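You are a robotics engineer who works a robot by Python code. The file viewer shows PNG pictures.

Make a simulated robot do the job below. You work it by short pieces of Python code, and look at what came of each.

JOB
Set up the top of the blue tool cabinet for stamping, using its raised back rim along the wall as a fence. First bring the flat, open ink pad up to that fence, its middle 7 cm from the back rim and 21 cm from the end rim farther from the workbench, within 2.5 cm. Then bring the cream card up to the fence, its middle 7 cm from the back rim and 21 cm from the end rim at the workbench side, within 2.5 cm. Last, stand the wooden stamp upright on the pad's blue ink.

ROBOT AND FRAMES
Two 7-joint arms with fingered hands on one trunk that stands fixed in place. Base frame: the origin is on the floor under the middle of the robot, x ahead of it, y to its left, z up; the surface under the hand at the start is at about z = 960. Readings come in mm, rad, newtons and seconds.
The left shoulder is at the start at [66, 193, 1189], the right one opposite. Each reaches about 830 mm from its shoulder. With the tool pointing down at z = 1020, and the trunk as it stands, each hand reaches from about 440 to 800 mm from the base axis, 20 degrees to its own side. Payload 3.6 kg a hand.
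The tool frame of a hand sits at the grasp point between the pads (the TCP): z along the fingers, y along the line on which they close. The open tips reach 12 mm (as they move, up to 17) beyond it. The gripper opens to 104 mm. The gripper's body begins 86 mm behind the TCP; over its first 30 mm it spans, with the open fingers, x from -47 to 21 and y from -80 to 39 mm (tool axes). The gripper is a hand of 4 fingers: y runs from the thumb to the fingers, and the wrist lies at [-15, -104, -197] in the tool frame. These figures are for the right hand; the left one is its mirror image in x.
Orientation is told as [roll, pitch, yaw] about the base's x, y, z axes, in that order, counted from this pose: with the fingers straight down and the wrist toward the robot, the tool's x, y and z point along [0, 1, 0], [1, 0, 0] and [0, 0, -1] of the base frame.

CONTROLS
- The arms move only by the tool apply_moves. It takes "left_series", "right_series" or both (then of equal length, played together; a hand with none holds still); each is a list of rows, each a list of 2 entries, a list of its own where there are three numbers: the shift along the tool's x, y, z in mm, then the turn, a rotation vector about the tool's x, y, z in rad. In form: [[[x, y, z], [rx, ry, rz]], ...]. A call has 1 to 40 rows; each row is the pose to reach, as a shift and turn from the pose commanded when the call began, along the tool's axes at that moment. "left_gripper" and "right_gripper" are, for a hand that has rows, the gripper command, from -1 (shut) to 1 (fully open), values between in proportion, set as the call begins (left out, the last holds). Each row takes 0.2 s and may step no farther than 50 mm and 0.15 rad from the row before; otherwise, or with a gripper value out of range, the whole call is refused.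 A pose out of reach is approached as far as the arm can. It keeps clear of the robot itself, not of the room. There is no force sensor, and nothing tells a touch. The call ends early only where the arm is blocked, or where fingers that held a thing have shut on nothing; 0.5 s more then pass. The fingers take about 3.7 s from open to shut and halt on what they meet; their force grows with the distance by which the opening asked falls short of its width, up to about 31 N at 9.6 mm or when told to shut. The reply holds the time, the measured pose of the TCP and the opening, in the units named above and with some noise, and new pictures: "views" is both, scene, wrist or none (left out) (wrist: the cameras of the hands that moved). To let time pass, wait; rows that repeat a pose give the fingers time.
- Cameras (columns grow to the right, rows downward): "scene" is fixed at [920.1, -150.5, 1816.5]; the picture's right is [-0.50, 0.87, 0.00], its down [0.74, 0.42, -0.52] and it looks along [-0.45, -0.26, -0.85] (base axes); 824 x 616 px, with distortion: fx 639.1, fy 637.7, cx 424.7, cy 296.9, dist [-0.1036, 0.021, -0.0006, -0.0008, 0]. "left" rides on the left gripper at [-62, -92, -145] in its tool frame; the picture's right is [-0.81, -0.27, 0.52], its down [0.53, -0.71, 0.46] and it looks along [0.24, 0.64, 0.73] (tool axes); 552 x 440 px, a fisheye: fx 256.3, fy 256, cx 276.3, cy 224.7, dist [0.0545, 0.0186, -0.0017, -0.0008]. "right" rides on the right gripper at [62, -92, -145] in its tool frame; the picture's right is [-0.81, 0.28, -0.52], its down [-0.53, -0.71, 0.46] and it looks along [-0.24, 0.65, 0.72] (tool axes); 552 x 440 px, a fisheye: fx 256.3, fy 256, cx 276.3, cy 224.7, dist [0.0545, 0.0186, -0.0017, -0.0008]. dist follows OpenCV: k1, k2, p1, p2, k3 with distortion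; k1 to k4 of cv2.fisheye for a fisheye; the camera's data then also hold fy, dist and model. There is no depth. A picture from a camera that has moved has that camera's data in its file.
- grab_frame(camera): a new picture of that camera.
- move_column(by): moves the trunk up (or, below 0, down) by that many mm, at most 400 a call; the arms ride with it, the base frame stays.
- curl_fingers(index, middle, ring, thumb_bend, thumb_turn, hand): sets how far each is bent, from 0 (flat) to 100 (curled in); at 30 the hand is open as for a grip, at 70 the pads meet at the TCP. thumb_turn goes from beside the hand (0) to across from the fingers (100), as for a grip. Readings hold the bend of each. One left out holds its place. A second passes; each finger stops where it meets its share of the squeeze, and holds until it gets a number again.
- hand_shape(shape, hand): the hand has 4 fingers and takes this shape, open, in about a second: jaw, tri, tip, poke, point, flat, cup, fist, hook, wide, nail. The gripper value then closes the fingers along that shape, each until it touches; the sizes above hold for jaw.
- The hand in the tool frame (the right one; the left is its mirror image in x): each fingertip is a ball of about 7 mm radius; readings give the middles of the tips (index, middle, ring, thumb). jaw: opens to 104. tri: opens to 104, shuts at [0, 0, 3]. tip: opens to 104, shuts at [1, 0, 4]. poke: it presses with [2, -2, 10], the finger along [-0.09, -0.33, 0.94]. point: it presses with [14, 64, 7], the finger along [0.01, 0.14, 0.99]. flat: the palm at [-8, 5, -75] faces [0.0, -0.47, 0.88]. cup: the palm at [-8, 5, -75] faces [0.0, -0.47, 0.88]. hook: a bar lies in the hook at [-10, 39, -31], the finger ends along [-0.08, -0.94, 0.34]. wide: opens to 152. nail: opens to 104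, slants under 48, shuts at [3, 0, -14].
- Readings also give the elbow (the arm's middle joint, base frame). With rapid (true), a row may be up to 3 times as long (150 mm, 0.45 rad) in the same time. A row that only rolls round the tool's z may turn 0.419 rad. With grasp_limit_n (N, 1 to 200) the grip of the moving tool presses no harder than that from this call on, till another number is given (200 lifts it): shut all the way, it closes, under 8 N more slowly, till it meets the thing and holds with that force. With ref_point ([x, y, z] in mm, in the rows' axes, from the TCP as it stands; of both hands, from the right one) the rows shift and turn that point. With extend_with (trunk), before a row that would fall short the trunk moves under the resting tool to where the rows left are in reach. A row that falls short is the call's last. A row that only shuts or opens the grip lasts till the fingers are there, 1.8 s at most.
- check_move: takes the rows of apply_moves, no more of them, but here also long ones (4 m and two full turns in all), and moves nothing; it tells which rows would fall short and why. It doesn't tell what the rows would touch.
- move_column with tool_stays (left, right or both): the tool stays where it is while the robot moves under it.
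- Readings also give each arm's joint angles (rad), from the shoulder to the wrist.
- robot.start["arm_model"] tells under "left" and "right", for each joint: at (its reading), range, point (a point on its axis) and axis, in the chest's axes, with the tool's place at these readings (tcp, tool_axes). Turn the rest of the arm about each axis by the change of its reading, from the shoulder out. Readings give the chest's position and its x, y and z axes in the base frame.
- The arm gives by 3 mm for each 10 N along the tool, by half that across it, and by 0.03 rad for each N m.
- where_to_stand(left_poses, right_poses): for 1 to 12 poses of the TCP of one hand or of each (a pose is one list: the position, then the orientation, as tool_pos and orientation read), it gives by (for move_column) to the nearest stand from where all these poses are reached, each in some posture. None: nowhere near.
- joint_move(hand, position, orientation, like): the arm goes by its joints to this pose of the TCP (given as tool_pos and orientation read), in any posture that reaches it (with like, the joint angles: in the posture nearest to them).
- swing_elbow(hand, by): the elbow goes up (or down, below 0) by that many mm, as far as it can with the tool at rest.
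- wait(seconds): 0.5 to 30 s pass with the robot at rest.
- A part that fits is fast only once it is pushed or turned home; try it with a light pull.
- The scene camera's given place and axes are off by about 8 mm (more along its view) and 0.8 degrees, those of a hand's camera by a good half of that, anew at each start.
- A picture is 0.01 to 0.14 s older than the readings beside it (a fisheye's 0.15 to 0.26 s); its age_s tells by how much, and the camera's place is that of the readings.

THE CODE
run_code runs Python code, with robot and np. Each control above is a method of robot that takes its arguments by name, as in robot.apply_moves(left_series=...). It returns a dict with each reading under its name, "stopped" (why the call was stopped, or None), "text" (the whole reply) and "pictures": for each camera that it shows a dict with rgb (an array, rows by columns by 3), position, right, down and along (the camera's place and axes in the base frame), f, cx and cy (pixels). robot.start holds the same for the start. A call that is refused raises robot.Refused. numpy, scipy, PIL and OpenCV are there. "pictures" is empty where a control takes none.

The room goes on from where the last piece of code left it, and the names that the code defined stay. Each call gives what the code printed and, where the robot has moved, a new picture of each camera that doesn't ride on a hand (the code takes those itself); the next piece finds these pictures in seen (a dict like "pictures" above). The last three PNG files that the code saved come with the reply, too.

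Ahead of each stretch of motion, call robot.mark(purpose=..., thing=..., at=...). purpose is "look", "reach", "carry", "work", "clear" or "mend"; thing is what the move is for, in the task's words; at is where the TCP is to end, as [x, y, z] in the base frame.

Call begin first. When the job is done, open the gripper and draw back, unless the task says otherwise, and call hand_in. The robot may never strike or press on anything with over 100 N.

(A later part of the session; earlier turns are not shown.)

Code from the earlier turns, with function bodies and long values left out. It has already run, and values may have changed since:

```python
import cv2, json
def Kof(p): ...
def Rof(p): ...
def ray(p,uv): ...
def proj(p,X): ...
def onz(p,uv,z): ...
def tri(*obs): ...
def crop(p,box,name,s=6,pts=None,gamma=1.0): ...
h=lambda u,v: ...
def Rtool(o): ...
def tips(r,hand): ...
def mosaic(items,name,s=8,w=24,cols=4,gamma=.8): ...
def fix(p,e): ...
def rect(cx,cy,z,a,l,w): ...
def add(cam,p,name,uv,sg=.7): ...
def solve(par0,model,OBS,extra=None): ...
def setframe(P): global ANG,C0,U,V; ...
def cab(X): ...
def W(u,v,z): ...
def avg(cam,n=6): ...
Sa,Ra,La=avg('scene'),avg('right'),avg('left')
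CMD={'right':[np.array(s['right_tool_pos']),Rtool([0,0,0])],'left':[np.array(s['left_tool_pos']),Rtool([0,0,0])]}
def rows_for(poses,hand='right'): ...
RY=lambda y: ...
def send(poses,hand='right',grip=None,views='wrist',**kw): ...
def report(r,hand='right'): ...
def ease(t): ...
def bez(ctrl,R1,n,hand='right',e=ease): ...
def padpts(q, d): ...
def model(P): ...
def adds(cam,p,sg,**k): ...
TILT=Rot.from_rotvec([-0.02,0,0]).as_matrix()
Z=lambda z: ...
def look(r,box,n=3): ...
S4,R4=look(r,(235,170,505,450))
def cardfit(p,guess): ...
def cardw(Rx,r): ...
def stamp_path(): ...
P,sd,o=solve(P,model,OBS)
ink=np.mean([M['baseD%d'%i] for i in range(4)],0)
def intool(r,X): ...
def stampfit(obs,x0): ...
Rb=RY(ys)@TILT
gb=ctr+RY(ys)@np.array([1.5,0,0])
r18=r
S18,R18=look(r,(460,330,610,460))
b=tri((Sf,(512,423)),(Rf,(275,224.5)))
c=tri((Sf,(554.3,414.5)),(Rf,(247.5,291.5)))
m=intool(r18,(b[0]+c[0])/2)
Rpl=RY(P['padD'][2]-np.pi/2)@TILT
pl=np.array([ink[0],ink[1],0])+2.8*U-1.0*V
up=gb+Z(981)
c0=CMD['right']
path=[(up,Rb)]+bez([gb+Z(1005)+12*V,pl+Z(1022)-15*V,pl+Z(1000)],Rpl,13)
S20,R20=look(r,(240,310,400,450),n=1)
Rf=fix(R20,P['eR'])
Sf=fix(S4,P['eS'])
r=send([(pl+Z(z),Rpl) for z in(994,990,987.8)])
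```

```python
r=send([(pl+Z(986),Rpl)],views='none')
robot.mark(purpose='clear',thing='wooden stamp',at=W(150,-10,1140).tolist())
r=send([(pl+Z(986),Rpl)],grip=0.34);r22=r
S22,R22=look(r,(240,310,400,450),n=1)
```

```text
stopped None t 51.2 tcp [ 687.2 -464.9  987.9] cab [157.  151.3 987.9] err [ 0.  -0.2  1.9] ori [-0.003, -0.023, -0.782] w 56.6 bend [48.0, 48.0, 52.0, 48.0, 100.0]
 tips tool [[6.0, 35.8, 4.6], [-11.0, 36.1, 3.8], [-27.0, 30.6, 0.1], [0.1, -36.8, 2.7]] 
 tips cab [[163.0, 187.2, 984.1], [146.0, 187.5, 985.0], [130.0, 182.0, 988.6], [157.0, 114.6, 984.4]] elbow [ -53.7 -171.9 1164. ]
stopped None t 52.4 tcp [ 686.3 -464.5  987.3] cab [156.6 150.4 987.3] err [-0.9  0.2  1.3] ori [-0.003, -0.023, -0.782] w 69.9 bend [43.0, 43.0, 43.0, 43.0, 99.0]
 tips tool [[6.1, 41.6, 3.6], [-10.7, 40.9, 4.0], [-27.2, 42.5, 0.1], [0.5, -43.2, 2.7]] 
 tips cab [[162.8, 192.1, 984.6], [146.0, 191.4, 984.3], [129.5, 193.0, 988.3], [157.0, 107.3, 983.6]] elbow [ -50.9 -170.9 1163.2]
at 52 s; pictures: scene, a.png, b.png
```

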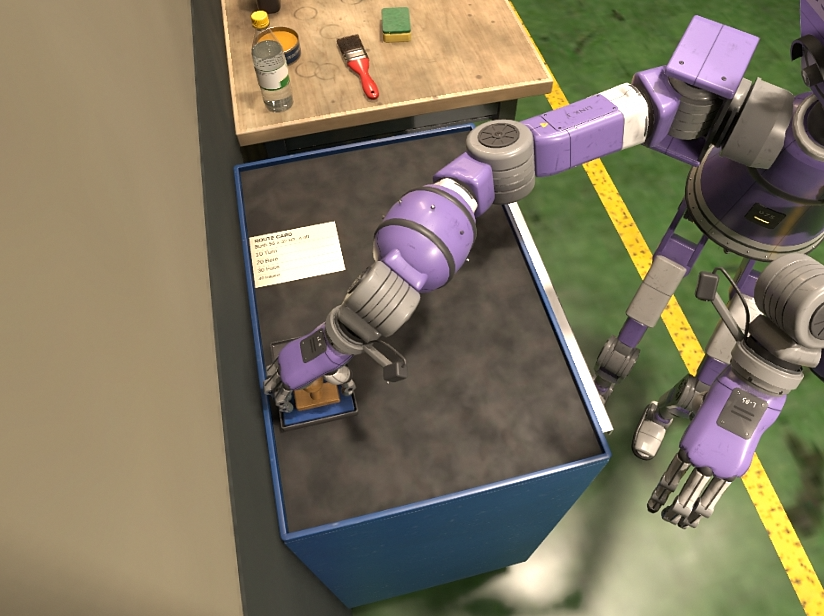

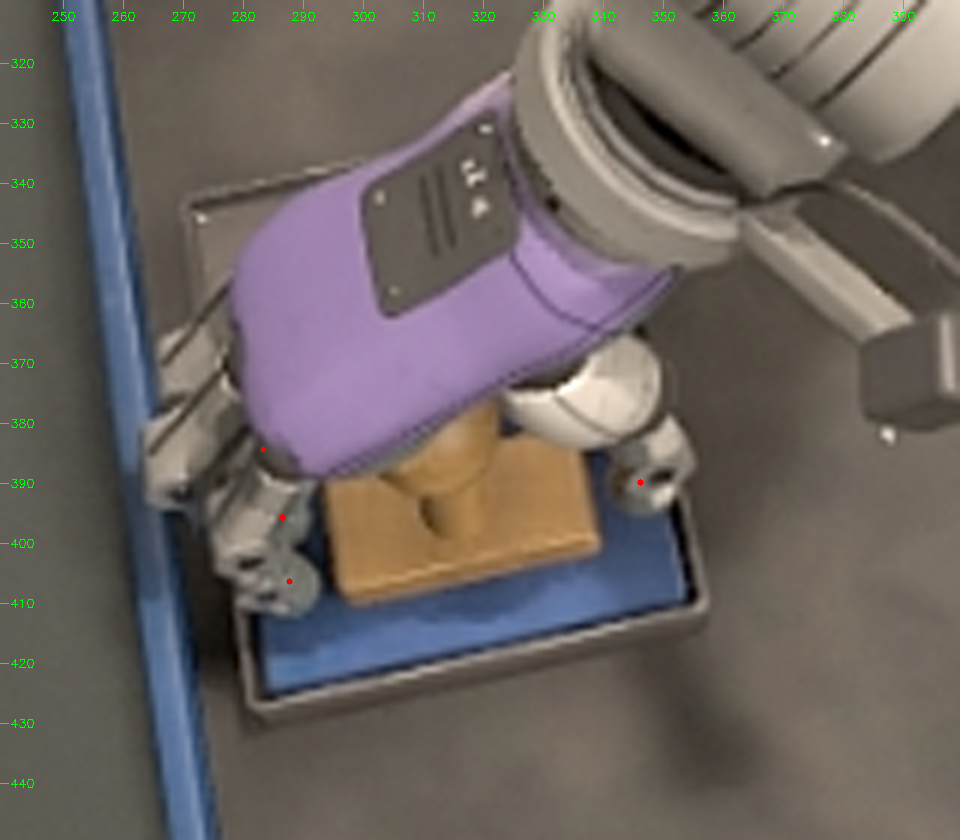

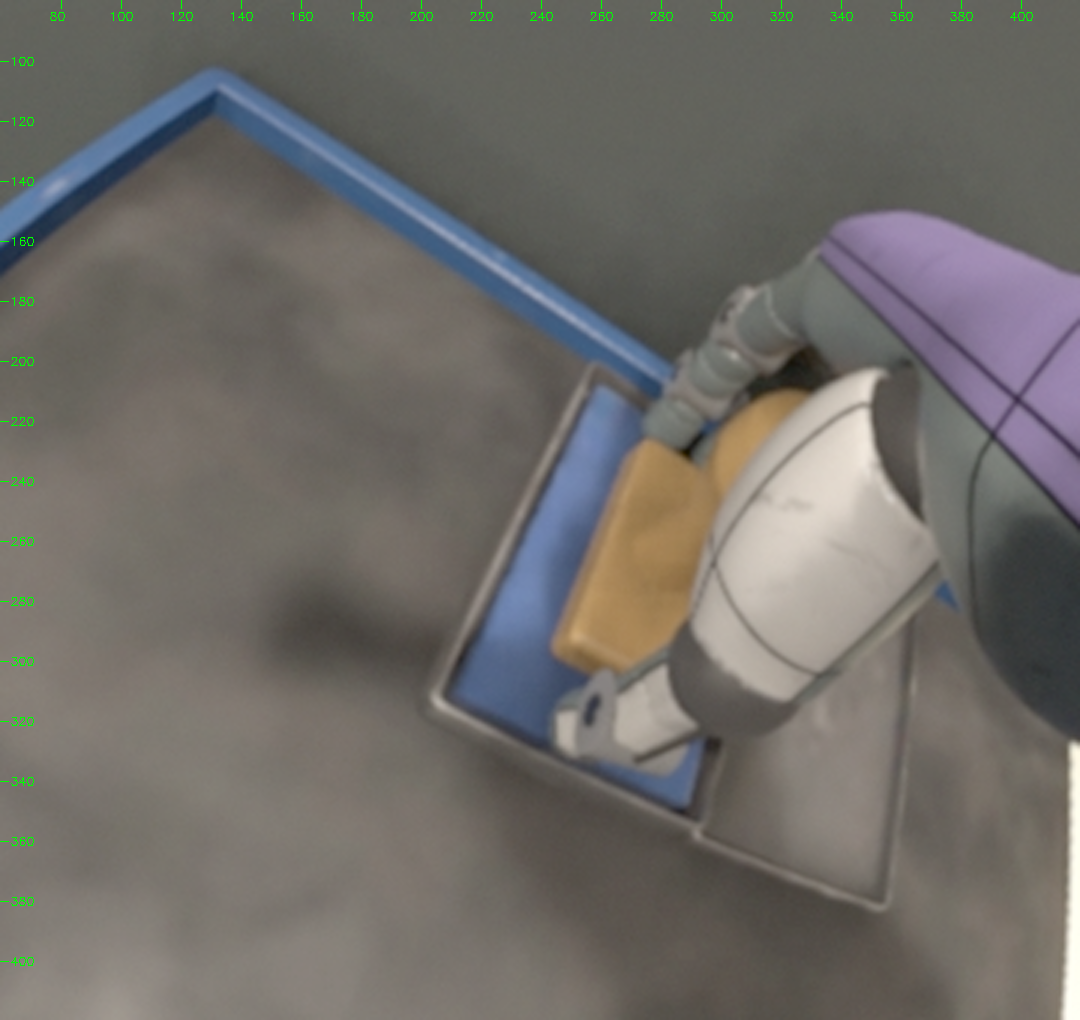

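```python
path=[(pl+Z(z)-d*V,Rpl) for z,d in[(995,0),(1012,0),(1034,1),(1056,2),(1076,4),(1092,12),(1104,32),(1112,64),(1118,102),(1122,136),(1124,160),(1125,170)]]
c=robot.check_move(right_series=rows_for(path))['text'];print(c);assert c.startswith('every row')
robot.mark(purpose='clear',thing='wooden stamp',at=path[-1][0].tolist())
r=send(path);r23=r
S23,R23=avg('scene',4),avg('right',4)
M=model(P);Sf=fix(S23,P['eS'])
pts=list(proj(Sf,[M['baseD0'],M['baseD3'],M['lidD1'],M['lidD2'],np.array([ink[0],ink[1],974.3+62.8])]))+[(248.2,237),(334.5,220.3),(345.5,269.3),(254.5,287.8)]
crop(S23,(220,150,420,550),'a.png',3,pts=pts,gamma=.8)
crop(R23,(0,0,552,440),'b.png',2,gamma=.6)
# second check of the pad from the close wrist view: inner rim corner against pad corners
Rf=fix(R20,P['eR']);cn=cab(onz(Rf,(129.5,127.5),961.3));a=cab(onz(Rf,(198.5,315.5),977));b=cab(onz(Rf,(250,208.5),977));l=cab(onz(Rf,(342,382),967))
print('pad to end rim',cn[0]-(a[0]+l[0])/2,'to back rim',cn[1]-(a[1]+b[1])/2)
print('workbench diff',np.abs(cv2.cvtColor(S23['rgb'],7)[5:125,235:390].astype(float)/S23['rgb'][5:125,235:390].mean()-cv2.cvtColor(Sa['rgb'],7)[5:125,235:390]/Sa['rgb'][5:125,235:390].mean()).max())
```

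```text
every row is in reach
right fingertips at the last pose, as now bent (base frame): [[601.0, -369.0, 1123.0], [589.0, -381.0, 1123.0], [577.0, -393.0, 1127.0], [536.0, -314.0, 1122.0]]
stopped None t 55.4 tcp [ 567.5 -344.  1124.9] cab [ 158.   -18.8 1124.9] err [ 0.7  0.7 -0.1] ori [-0.003, -0.024, -0.782] w 70.1 bend [43.0, 43.0, 43.0, 43.0, 99.0]
 tips tool [[6.1, 41.6, 3.6], [-10.7, 40.9, 4.0], [-28.2, 43.4, 0.5], [0.5, -43.2, 2.7]] 
 tips cab [[164.2, 22.9, 1122.3], [147.4, 22.2, 1121.9], [129.9, 24.7, 1125.5], [158.4, -61.9, 1121.2]] elbow [-120.7 -170.3 1210.8]
pad to end rim 214.33682460397796 to back rim 69.49834976299775
workbench diff 0.4351690368506007
at 55 s; pictures: scene, a.png, b.png
```

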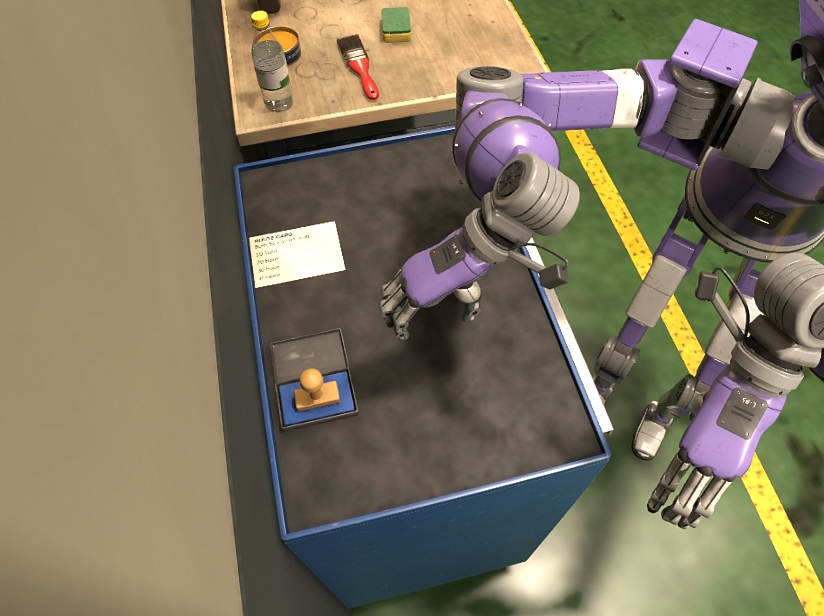

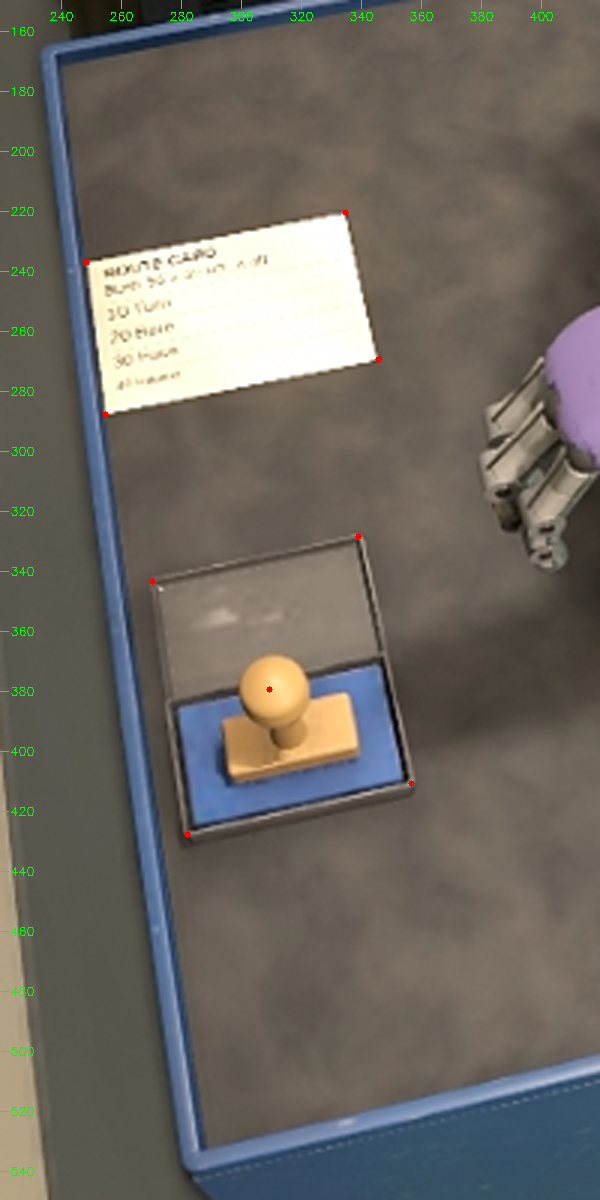

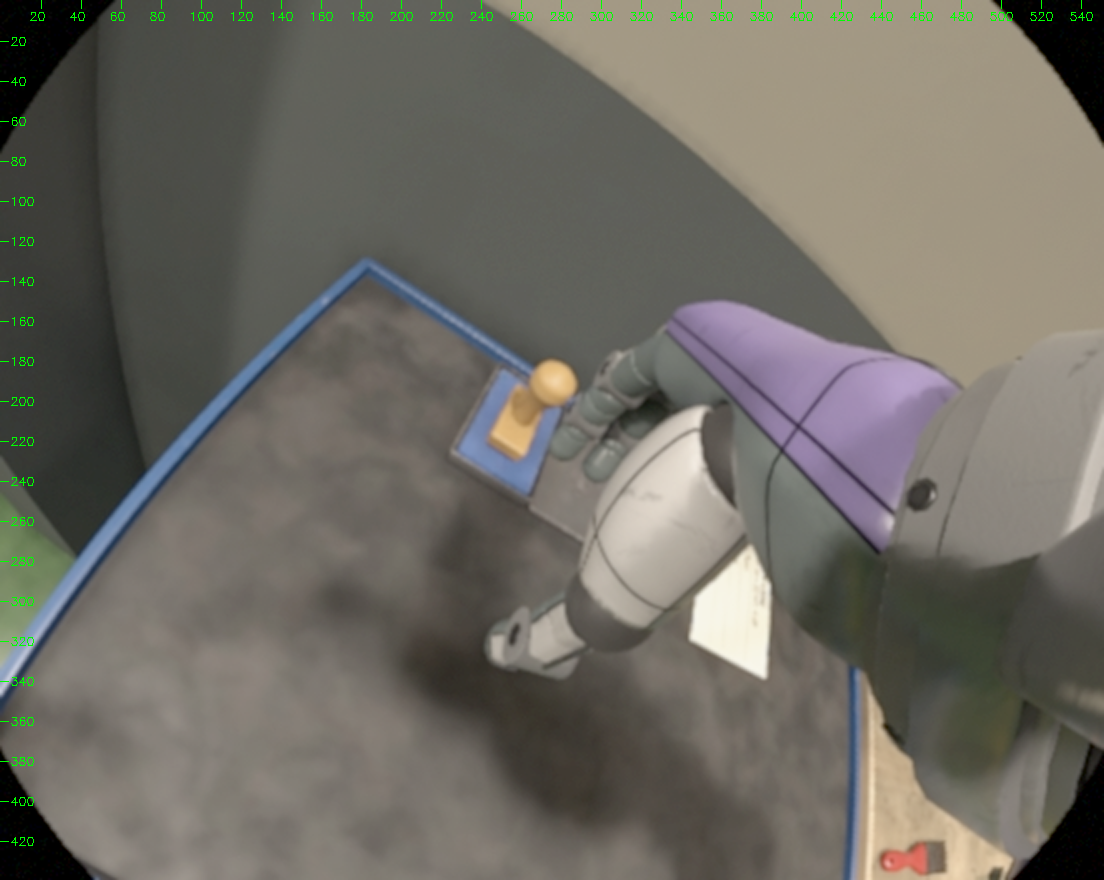

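Request:
hand_in()

```text
Handed in.
```

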